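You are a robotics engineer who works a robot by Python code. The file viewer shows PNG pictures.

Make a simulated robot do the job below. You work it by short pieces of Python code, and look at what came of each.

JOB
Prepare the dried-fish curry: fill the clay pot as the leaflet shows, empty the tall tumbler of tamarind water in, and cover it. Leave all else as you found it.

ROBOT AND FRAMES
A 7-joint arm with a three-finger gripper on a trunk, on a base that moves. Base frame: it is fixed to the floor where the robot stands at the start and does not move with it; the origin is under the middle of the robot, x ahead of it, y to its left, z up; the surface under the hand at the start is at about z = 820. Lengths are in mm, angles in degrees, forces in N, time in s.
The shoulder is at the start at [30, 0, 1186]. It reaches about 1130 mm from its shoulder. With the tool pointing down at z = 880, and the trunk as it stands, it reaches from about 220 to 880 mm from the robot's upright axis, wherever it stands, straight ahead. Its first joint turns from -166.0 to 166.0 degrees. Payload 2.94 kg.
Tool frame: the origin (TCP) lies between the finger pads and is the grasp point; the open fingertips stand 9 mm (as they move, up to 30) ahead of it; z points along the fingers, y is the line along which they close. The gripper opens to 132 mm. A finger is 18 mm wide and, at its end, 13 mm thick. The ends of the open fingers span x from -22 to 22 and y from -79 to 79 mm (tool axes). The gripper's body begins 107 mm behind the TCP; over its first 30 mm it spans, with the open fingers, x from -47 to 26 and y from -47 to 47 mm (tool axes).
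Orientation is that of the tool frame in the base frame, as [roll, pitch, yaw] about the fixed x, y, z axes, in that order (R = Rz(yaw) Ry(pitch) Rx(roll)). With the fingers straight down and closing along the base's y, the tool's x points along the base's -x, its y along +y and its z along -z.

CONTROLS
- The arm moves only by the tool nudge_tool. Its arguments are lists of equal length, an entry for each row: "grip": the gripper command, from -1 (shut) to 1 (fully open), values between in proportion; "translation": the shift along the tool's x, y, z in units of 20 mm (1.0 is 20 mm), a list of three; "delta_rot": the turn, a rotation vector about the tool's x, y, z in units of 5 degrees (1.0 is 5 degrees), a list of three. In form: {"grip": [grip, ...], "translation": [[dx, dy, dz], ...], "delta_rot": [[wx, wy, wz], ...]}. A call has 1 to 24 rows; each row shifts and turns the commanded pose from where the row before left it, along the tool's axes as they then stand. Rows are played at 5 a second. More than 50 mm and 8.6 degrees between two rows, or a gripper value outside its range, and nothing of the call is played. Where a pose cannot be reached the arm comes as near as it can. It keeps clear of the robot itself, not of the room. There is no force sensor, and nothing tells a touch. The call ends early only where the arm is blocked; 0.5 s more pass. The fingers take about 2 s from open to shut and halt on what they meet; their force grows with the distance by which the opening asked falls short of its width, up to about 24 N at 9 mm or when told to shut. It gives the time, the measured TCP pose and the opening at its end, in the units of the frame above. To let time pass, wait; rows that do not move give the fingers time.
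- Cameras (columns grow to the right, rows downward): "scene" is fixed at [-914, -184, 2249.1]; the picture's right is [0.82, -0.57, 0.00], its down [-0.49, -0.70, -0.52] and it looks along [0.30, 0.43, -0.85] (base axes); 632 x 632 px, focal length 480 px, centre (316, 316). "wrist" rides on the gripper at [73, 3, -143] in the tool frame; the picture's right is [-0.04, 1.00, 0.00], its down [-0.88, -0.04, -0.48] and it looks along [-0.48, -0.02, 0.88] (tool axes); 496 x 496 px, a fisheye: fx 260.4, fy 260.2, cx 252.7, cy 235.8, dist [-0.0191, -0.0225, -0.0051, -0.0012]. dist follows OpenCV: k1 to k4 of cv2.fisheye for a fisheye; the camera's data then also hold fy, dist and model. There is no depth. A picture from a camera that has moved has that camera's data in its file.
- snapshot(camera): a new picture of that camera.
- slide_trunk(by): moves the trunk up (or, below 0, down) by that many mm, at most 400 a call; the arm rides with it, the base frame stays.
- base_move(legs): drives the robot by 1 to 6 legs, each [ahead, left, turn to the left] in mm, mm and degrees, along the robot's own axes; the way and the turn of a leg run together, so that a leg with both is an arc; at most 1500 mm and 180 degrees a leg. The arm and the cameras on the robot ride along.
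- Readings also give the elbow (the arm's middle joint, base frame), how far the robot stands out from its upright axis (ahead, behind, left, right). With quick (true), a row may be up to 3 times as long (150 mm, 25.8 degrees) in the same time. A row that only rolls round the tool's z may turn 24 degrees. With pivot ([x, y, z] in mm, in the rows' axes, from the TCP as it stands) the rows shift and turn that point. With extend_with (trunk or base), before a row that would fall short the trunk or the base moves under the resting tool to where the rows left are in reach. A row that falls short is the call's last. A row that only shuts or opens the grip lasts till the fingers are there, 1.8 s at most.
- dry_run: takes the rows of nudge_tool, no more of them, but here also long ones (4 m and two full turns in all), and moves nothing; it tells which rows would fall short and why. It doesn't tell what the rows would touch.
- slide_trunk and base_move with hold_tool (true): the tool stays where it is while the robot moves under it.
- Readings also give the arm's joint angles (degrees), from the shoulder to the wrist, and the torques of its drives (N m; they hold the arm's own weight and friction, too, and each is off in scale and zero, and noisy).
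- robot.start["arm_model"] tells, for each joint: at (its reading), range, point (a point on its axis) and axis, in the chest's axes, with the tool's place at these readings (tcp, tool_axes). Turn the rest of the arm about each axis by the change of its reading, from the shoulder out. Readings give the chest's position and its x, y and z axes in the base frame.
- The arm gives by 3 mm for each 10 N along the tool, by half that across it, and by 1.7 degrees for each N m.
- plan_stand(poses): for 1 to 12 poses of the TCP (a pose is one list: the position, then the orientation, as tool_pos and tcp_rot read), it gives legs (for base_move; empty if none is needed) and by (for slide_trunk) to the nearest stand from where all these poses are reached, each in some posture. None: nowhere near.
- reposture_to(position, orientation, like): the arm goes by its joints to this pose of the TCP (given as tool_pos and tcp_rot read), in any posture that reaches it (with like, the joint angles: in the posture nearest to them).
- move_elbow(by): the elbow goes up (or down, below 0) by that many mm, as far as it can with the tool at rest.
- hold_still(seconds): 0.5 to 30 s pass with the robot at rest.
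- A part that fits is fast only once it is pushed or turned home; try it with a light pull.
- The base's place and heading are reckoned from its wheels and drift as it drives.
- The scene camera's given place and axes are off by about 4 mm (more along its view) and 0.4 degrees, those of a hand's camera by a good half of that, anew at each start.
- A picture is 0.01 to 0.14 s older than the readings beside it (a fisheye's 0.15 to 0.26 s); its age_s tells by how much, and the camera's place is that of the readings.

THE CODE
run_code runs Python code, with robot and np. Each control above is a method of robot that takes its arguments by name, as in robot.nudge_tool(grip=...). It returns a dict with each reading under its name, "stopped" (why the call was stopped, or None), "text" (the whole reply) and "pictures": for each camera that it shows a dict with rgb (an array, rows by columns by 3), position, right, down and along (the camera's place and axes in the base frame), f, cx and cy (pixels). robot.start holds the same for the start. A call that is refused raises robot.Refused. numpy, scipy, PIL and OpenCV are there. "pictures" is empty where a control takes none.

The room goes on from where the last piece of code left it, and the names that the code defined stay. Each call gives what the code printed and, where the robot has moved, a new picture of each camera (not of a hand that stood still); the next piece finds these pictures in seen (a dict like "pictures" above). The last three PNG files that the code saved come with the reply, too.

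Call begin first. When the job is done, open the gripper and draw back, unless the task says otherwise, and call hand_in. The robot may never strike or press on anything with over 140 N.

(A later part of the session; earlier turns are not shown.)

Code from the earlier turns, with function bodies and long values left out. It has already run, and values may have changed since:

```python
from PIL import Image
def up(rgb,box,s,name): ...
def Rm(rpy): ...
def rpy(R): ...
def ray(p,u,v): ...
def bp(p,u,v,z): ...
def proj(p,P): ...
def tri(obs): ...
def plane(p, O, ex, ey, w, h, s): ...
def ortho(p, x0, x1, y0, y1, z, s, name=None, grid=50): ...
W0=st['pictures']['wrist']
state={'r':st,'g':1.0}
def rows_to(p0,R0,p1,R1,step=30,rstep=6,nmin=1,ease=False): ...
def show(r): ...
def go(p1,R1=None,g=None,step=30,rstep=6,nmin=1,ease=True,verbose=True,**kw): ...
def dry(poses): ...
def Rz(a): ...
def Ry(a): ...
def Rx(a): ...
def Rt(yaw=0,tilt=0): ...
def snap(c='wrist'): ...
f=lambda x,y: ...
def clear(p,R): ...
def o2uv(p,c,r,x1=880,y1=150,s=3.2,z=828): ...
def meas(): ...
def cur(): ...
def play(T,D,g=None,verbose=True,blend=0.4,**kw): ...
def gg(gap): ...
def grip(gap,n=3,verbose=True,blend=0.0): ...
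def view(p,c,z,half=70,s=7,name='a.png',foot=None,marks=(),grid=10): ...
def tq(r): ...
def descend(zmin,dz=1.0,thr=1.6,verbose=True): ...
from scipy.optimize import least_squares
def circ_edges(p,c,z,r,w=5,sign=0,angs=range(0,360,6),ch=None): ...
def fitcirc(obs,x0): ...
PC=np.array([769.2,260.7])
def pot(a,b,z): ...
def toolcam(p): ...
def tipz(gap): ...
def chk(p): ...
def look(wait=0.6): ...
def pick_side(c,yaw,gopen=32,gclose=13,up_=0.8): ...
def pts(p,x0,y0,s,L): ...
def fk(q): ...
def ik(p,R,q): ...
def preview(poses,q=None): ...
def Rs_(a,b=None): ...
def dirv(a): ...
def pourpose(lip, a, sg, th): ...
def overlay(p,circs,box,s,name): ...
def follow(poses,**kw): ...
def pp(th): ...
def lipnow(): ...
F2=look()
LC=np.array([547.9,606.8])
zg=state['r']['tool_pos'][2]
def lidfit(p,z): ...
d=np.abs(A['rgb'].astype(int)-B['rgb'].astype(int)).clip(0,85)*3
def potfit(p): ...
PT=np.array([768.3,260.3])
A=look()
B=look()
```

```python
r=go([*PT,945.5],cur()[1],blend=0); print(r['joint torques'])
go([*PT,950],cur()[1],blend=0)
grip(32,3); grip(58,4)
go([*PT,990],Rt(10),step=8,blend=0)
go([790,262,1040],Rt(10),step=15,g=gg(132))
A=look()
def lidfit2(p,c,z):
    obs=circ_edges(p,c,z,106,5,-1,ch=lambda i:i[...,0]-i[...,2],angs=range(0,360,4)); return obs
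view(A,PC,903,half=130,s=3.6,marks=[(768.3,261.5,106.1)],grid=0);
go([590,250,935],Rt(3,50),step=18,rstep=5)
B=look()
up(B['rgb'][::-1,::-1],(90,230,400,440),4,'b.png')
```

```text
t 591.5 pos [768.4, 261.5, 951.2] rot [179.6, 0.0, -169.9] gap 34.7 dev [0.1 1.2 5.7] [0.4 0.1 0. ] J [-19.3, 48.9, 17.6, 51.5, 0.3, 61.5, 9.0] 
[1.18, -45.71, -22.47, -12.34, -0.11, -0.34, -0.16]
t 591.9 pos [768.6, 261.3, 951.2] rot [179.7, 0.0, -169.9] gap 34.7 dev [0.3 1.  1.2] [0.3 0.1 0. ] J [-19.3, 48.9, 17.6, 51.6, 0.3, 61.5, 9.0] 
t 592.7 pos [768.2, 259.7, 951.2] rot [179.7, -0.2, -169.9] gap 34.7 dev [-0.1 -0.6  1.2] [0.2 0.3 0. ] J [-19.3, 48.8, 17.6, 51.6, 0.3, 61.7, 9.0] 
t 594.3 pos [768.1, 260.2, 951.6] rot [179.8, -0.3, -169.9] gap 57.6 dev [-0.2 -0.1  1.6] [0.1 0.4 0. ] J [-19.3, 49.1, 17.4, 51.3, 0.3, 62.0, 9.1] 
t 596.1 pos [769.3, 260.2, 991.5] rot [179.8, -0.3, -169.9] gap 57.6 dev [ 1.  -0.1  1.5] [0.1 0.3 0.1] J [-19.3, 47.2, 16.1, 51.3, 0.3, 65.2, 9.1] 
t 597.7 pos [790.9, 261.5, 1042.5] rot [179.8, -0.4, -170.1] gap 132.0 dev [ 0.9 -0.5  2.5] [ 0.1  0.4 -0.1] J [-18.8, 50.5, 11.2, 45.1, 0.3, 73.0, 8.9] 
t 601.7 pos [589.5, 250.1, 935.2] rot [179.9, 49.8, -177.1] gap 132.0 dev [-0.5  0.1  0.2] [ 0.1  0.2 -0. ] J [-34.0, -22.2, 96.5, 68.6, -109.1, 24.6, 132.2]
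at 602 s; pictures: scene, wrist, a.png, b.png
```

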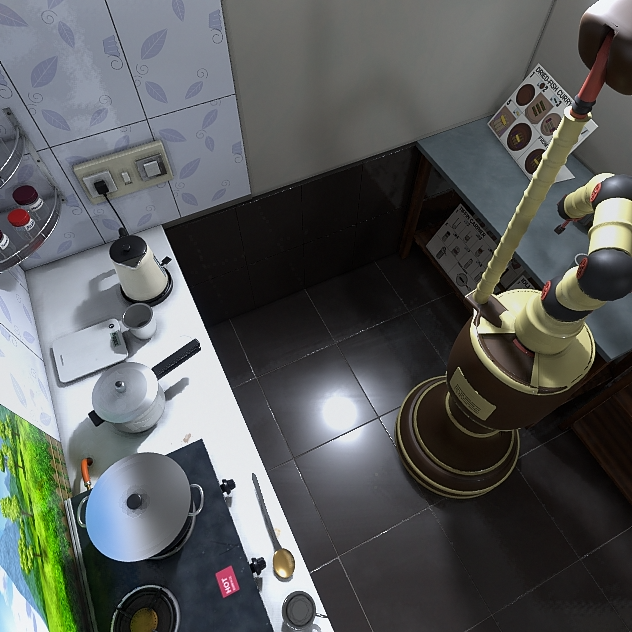

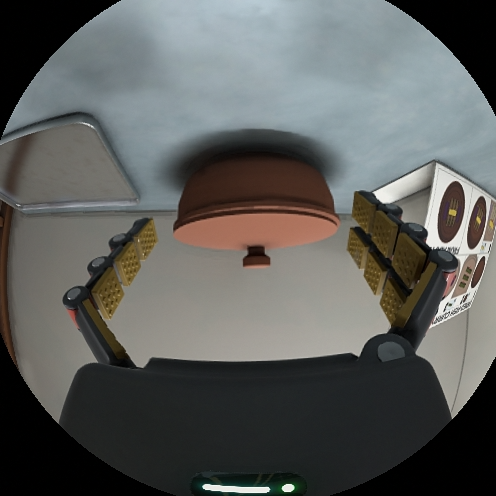

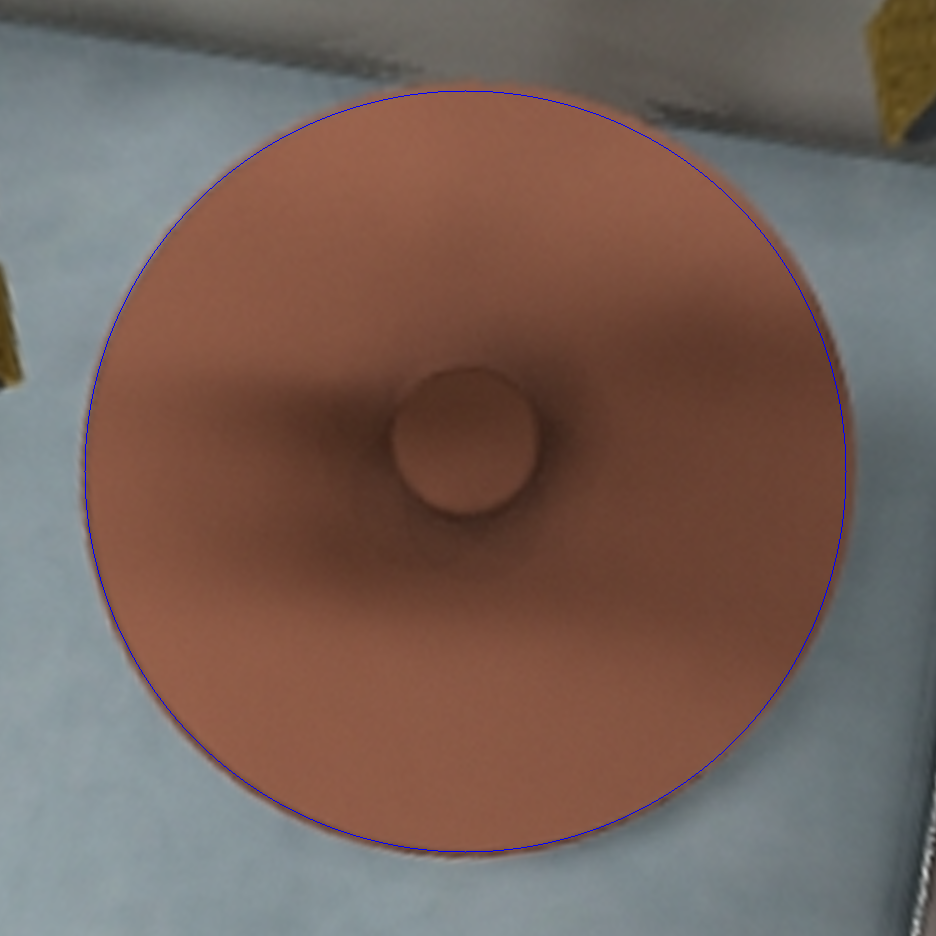

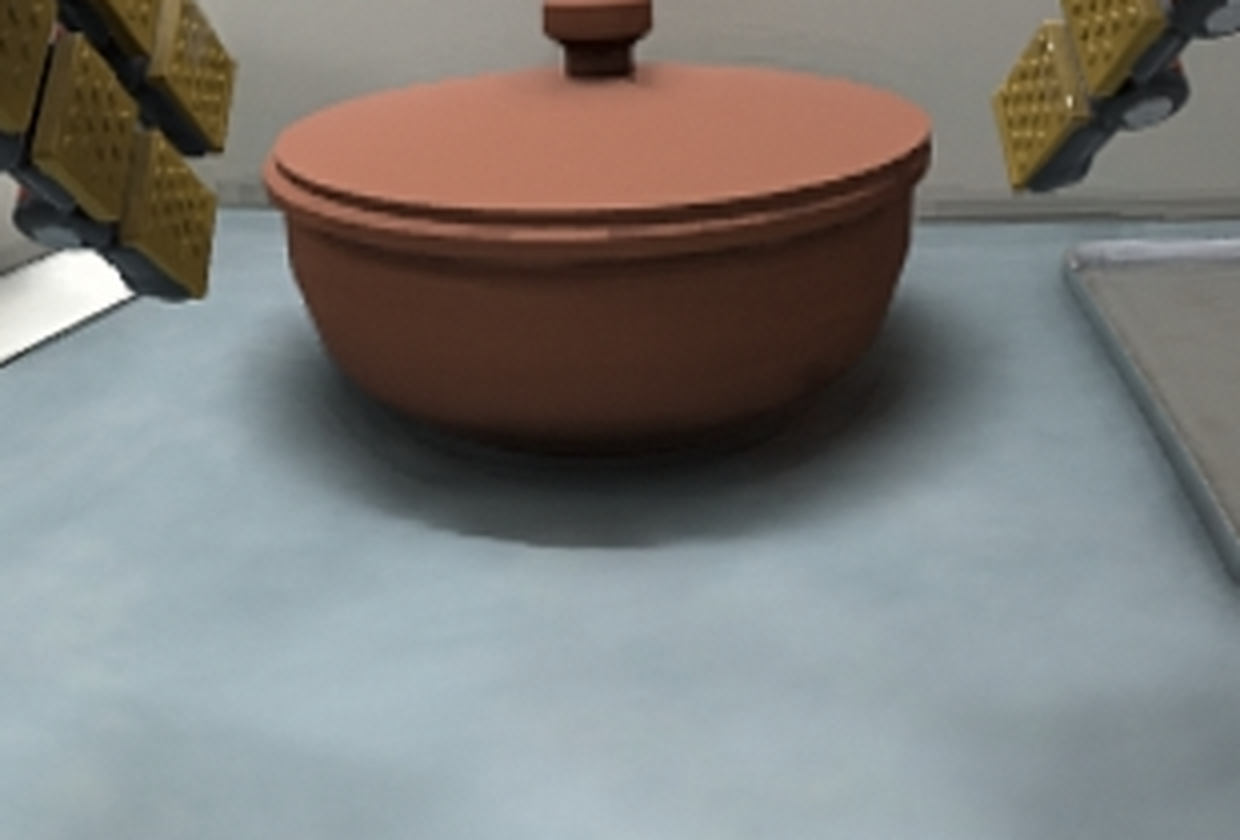

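```python
LA,LB=A,B
up(LB['rgb'][::-1,::-1],(145,235,335,310),7,'a.png')
R1=Rt(65,58); p1=np.array([705,120,925.])
r=dry([(np.array([620,230,1010.]),Rt(20,50)),(p1+[0,0,70],R1),(p1,R1)])
preview([(np.array([620,230,1010.]),Rt(20,50)),(p1+[0,0,70],R1),(p1,R1)])
```

```text
would fall short: row 2, 3 (row 2: joint 3, 5 at its end (1 is at the shoulder); short by 138.0 mm and 45.0 degrees; another posture of the arm reaches the last pose; with extend_with the robot looks for a place from which the rows are in reach)
[ 620.  230. 1010.] [ -22.  -31.   95.   71. -160.    4.  161.] err 0.003 min|J6| 4 W [ 427.  160. 1183.] E [ 126.   38. 1441.]
[705. 120. 995.] [   8.   10.   71.   54. -104.  -57.   54.] err 0.539 min|J6| 4 W [ 609.  -86. 1137.] E [ 293.  -39. 1402.]
[705. 120. 925.] [   8.   17.   73.   50. -101.  -56.   48.] err 0.0 min|J6| 56 W [ 609.  -86. 1067.] E [ 316.  -43. 1358.]
at 602 s; pictures: scene, wrist, a.png
```

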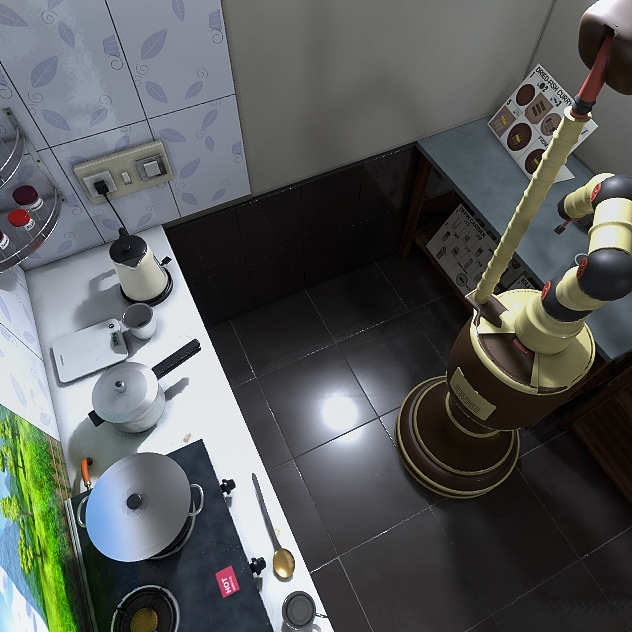

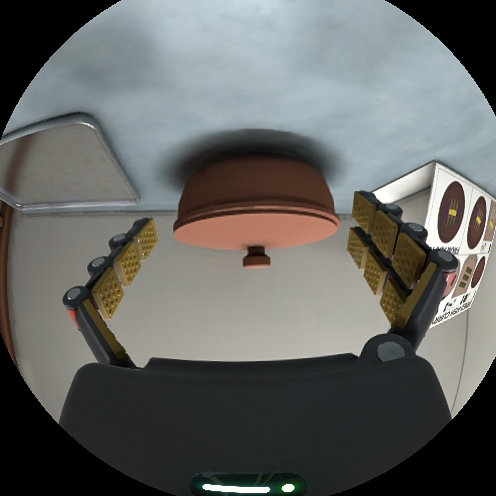

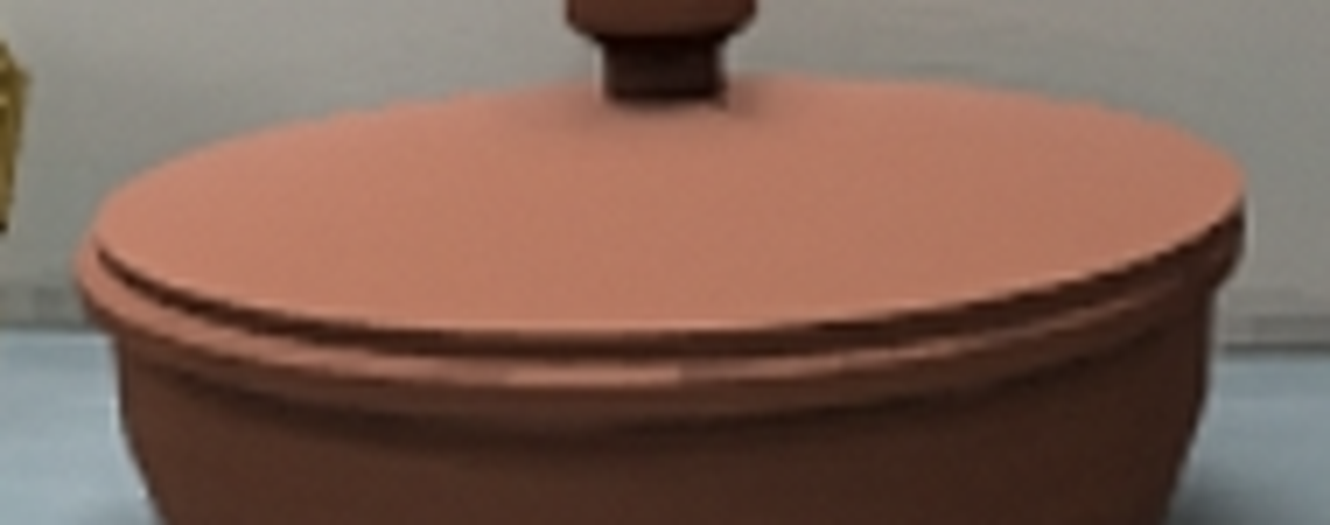

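```python
def fz(L): return [(LB,495-(145+x/7-.5),495-(235+y/7-.5)) for x,y in L]
edge=fz([(96,232),(130,265),(200,293),(300,313),(450,328),(600,331),(750,326),(900,310),(1050,281),(1150,250),(1220,215),(1244,185),(1200,140),(1100,103),(130,190),(200,157)])
def fitplane(obs,rad,x0):
    O=np.array([o[0]['position'] for o in obs]); Dd=np.array([ray(*o) for o in obs])
    def res(x):
        n=np.array([x[3],x[4],1.]); n/=np.linalg.norm(n); t=np.linspace(0,2*np.pi,1500); e1=np.cross([0,1,0],n); e1/=np.linalg.norm(e1); e2=np.cross(n,e1)
        C=x[:3]+rad*(np.cos(t)[:,None]*e1+np.sin(t)[:,None]*e2)
        P=O+Dd*(((x[:3]-O)@n)/(Dd@n))[:,None]; rr=P-x[:3]; dr=np.linalg.norm(rr,axis=1); tan=np.cross(n,rr/dr[:,None]); m=np.cross(Dd,tan); m/=np.linalg.norm(m,axis=1)[:,None]
        return (dr-rad)*np.abs((m*rr).sum(1)/dr)
    s=least_squares(res,x0,loss='cauchy',f_scale=0.5,x_scale=[1,1,1,.01,.01]); print(s.x[:3].round(1),np.degrees(s.x[3:]).round(2),np.abs(s.fun).mean().round(2)); return s.x
fitplane(edge,106.1,[768,261,903,0,0])
overlay(LB,[(768.3,261.5,903,106.1),(768.3,261.5,893,108.5)],(160,185,350,260),7,'a.png')
Image.open('a.png').rotate(180).save('a.png')
```

```text
[768.4 259.6 903.1] [0.29 0.56] 0.26
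at 602 s; pictures: a.png
```

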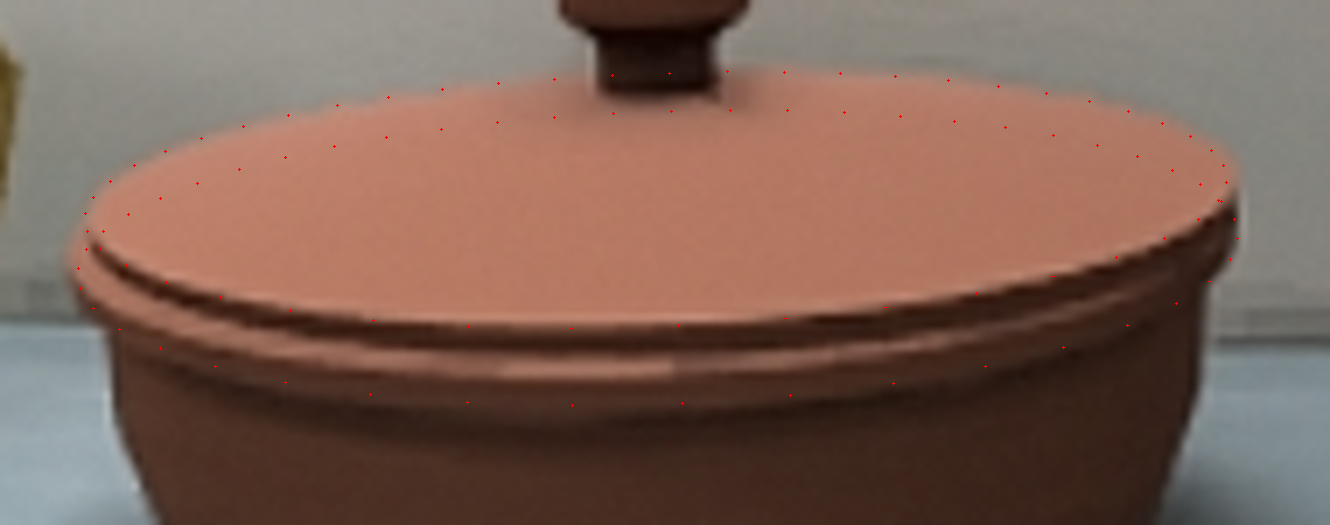

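```python
w=[(np.array([640,250,1020.]),Rt(0,15)),(np.array([660,140,1030.]),Rt(65,0)),(p1+[0,0,70],R1),(p1,R1)]
r=dry(w); preview(w)
if 'would fall short' not in r['text']:
    go(*w[0],step=12,rstep=3)
    go(*w[1],step=20,rstep=5)
    go(*w[2],step=15,rstep=4)
    go(*w[3],step=12)
    LCv=look()
    up(LCv['rgb'][::-1,::-1],(100,220,400,400),4.4,'a.png')
```

```text
every row is in reach
[ 640.  250. 1020.] [-25.  28.   8.  98. -12.  32.  34.] err 0.0 min|J6| 15 W [ 571.  250. 1279.] E [ 278.  114. 1540.]
[ 660.  140. 1030.] [-13.  34.   4.  91.  -0.  51. -52.] err 0.0 min|J6| 33 W [ 660.  140. 1298.] E [ 320.   64. 1523.]
[705. 120. 995.] [   8.   34.   20.   94.   85.   55. -142.] err 0.0 min|J6| 38 W [ 609.  -86. 1137.] E [ 360.  -49. 1467.]
[705. 120. 925.] [   8.   41.   23.   90.   89.   54. -149.] err 0.0 min|J6| 54 W [ 609.  -86. 1067.] E [ 392.  -54. 1419.]
t 605.5 pos [640.5, 251.0, 1020.9] rot [-179.9, 15.1, 179.9] gap 132.0 dev [0.5 1.  0.9] [-0.1 -0.1 -0.1] J [-24.9, 26.2, 10.8, 97.8, -12.0, 31.9, 34.5] 
t 609.8 pos [659.8, 141.1, 1028.0] rot [-180.0, 0.1, -115.0] gap 132.0 dev [-0.2  1.1 -2. ] [ 0.1 -0.   0. ] J [-12.5, 31.4, 7.7, 89.8, 0.1, 50.6, -52.6] 
t 613.4 pos [705.0, 119.9, 995.3] rot [-179.6, 57.9, -114.5] gap 132.0 dev [-0.  -0.1  0.3] [-0.2 -0.2  0.2] J [8.7, 30.2, 27.5, 90.0, 84.4, 54.9, -141.7] 
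t 615.4 pos [704.1, 118.9, 926.4] rot [-179.9, 57.9, -115.2] gap 132.0 dev [-0.9 -1.1  1.4] [-0.1 -0.  -0.3] J [8.7, 36.7, 30.8, 85.9, 88.7, 54.4, -148.6]
at 616 s; pictures: scene, wrist, a.png
```

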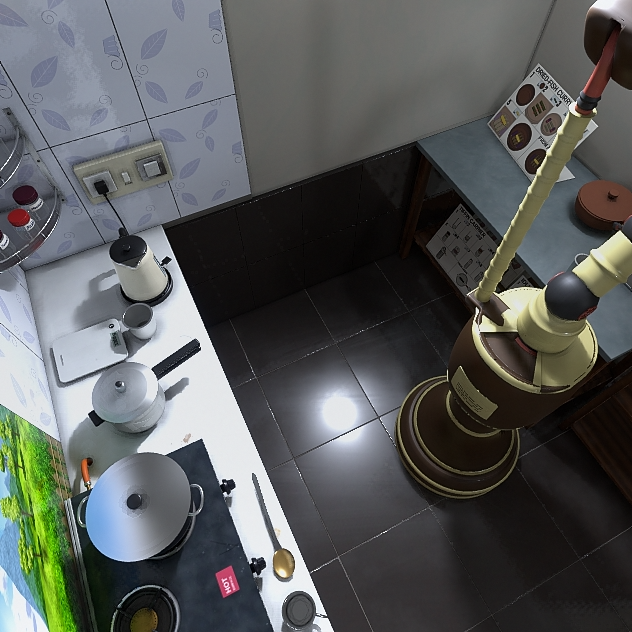

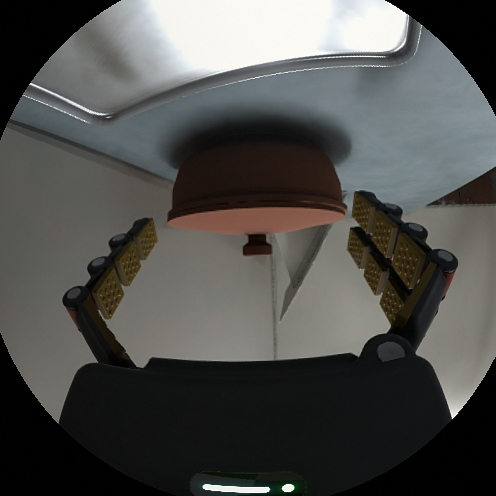

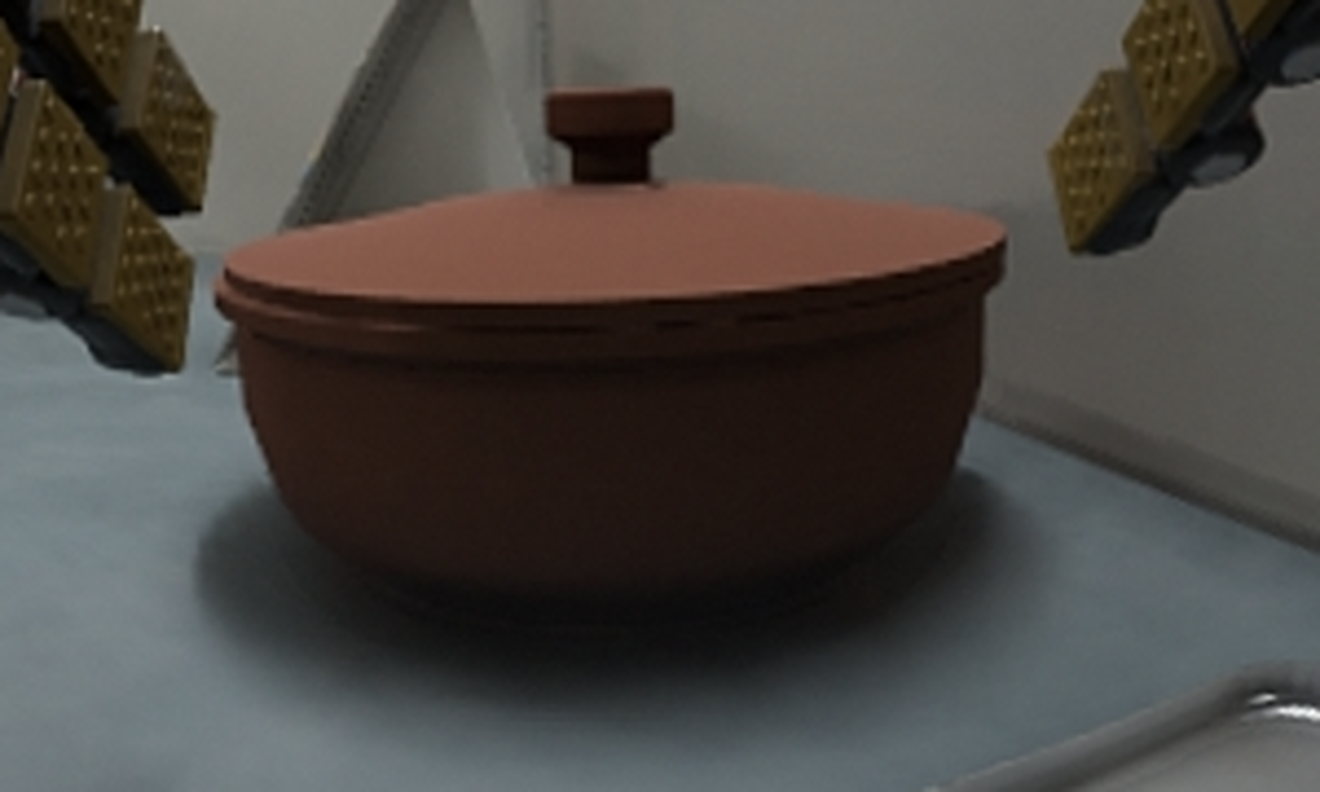

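```python
go(p1+[0,0,80],R1,step=15)
go([640,140,1060],Rt(65,0),step=15,rstep=4)
go([414,277,1090],Rt(0,0),step=25,rstep=5,g=1.0)
E=look(1.5)
a=ortho(W0,280,900,-260,980,822,0.9,None,0); b=ortho(E,280,900,-260,980,822,0.9,None,0)
Image.fromarray(np.vstack([a,b])).save('a.png')
```

```text
t 618.0 pos [704.3, 120.0, 1004.9] rot [-179.8, 57.8, -115.2] gap 132.0 dev [-0.7  0.  -0.1] [-0.2 -0.  -0.4] J [8.6, 29.2, 28.5, 89.6, 84.4, 54.6, -141.0] 
t 621.6 pos [640.4, 140.0, 1059.1] rot [179.6, 0.1, -114.7] gap 132.0 dev [ 0.4  0.  -0.9] [0.3 0.3 0.3] J [-12.7, 26.9, 9.6, 91.1, 0.5, 52.4, -53.0] 
t 625.3 pos [412.2, 277.6, 1090.0] rot [-179.8, 0.0, -179.9] gap 132.0 dev [-1.8  0.6  0. ] [-0.2 -0.   0.1] J [-35.9, 5.4, 13.9, 113.0, -0.2, 47.5, 35.9]
at 627 s; pictures: scene, wrist, a.png
```

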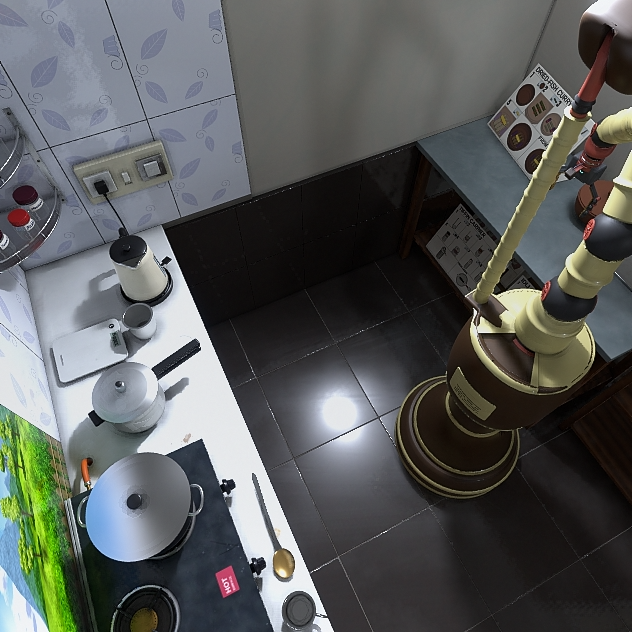

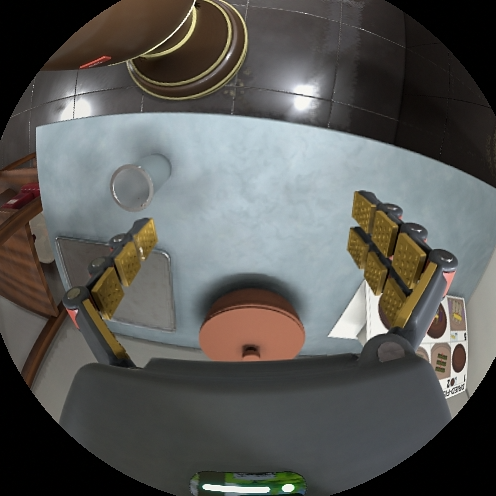

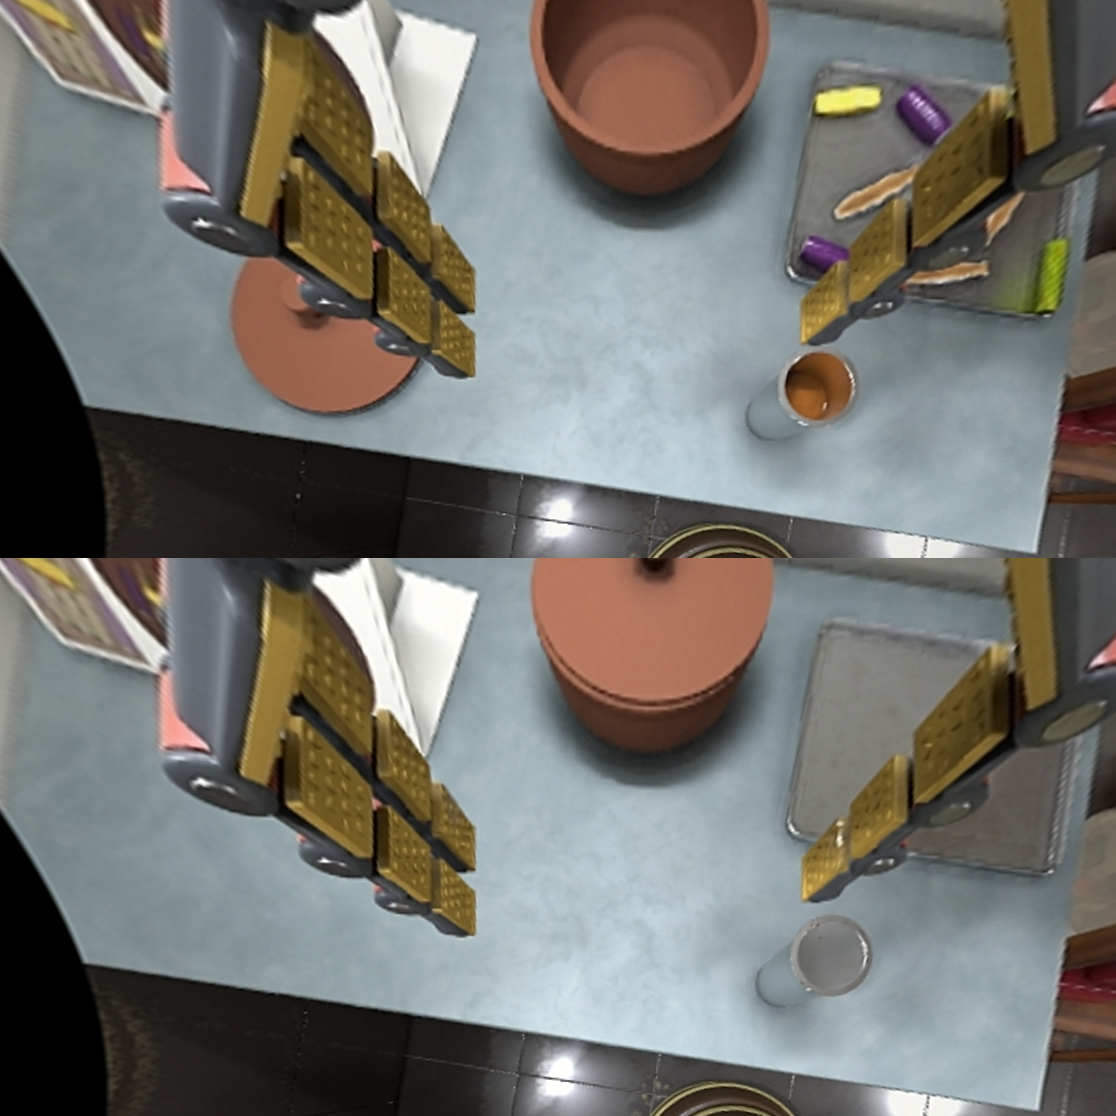

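Request:
hand_in()

```text
Handed in.
```

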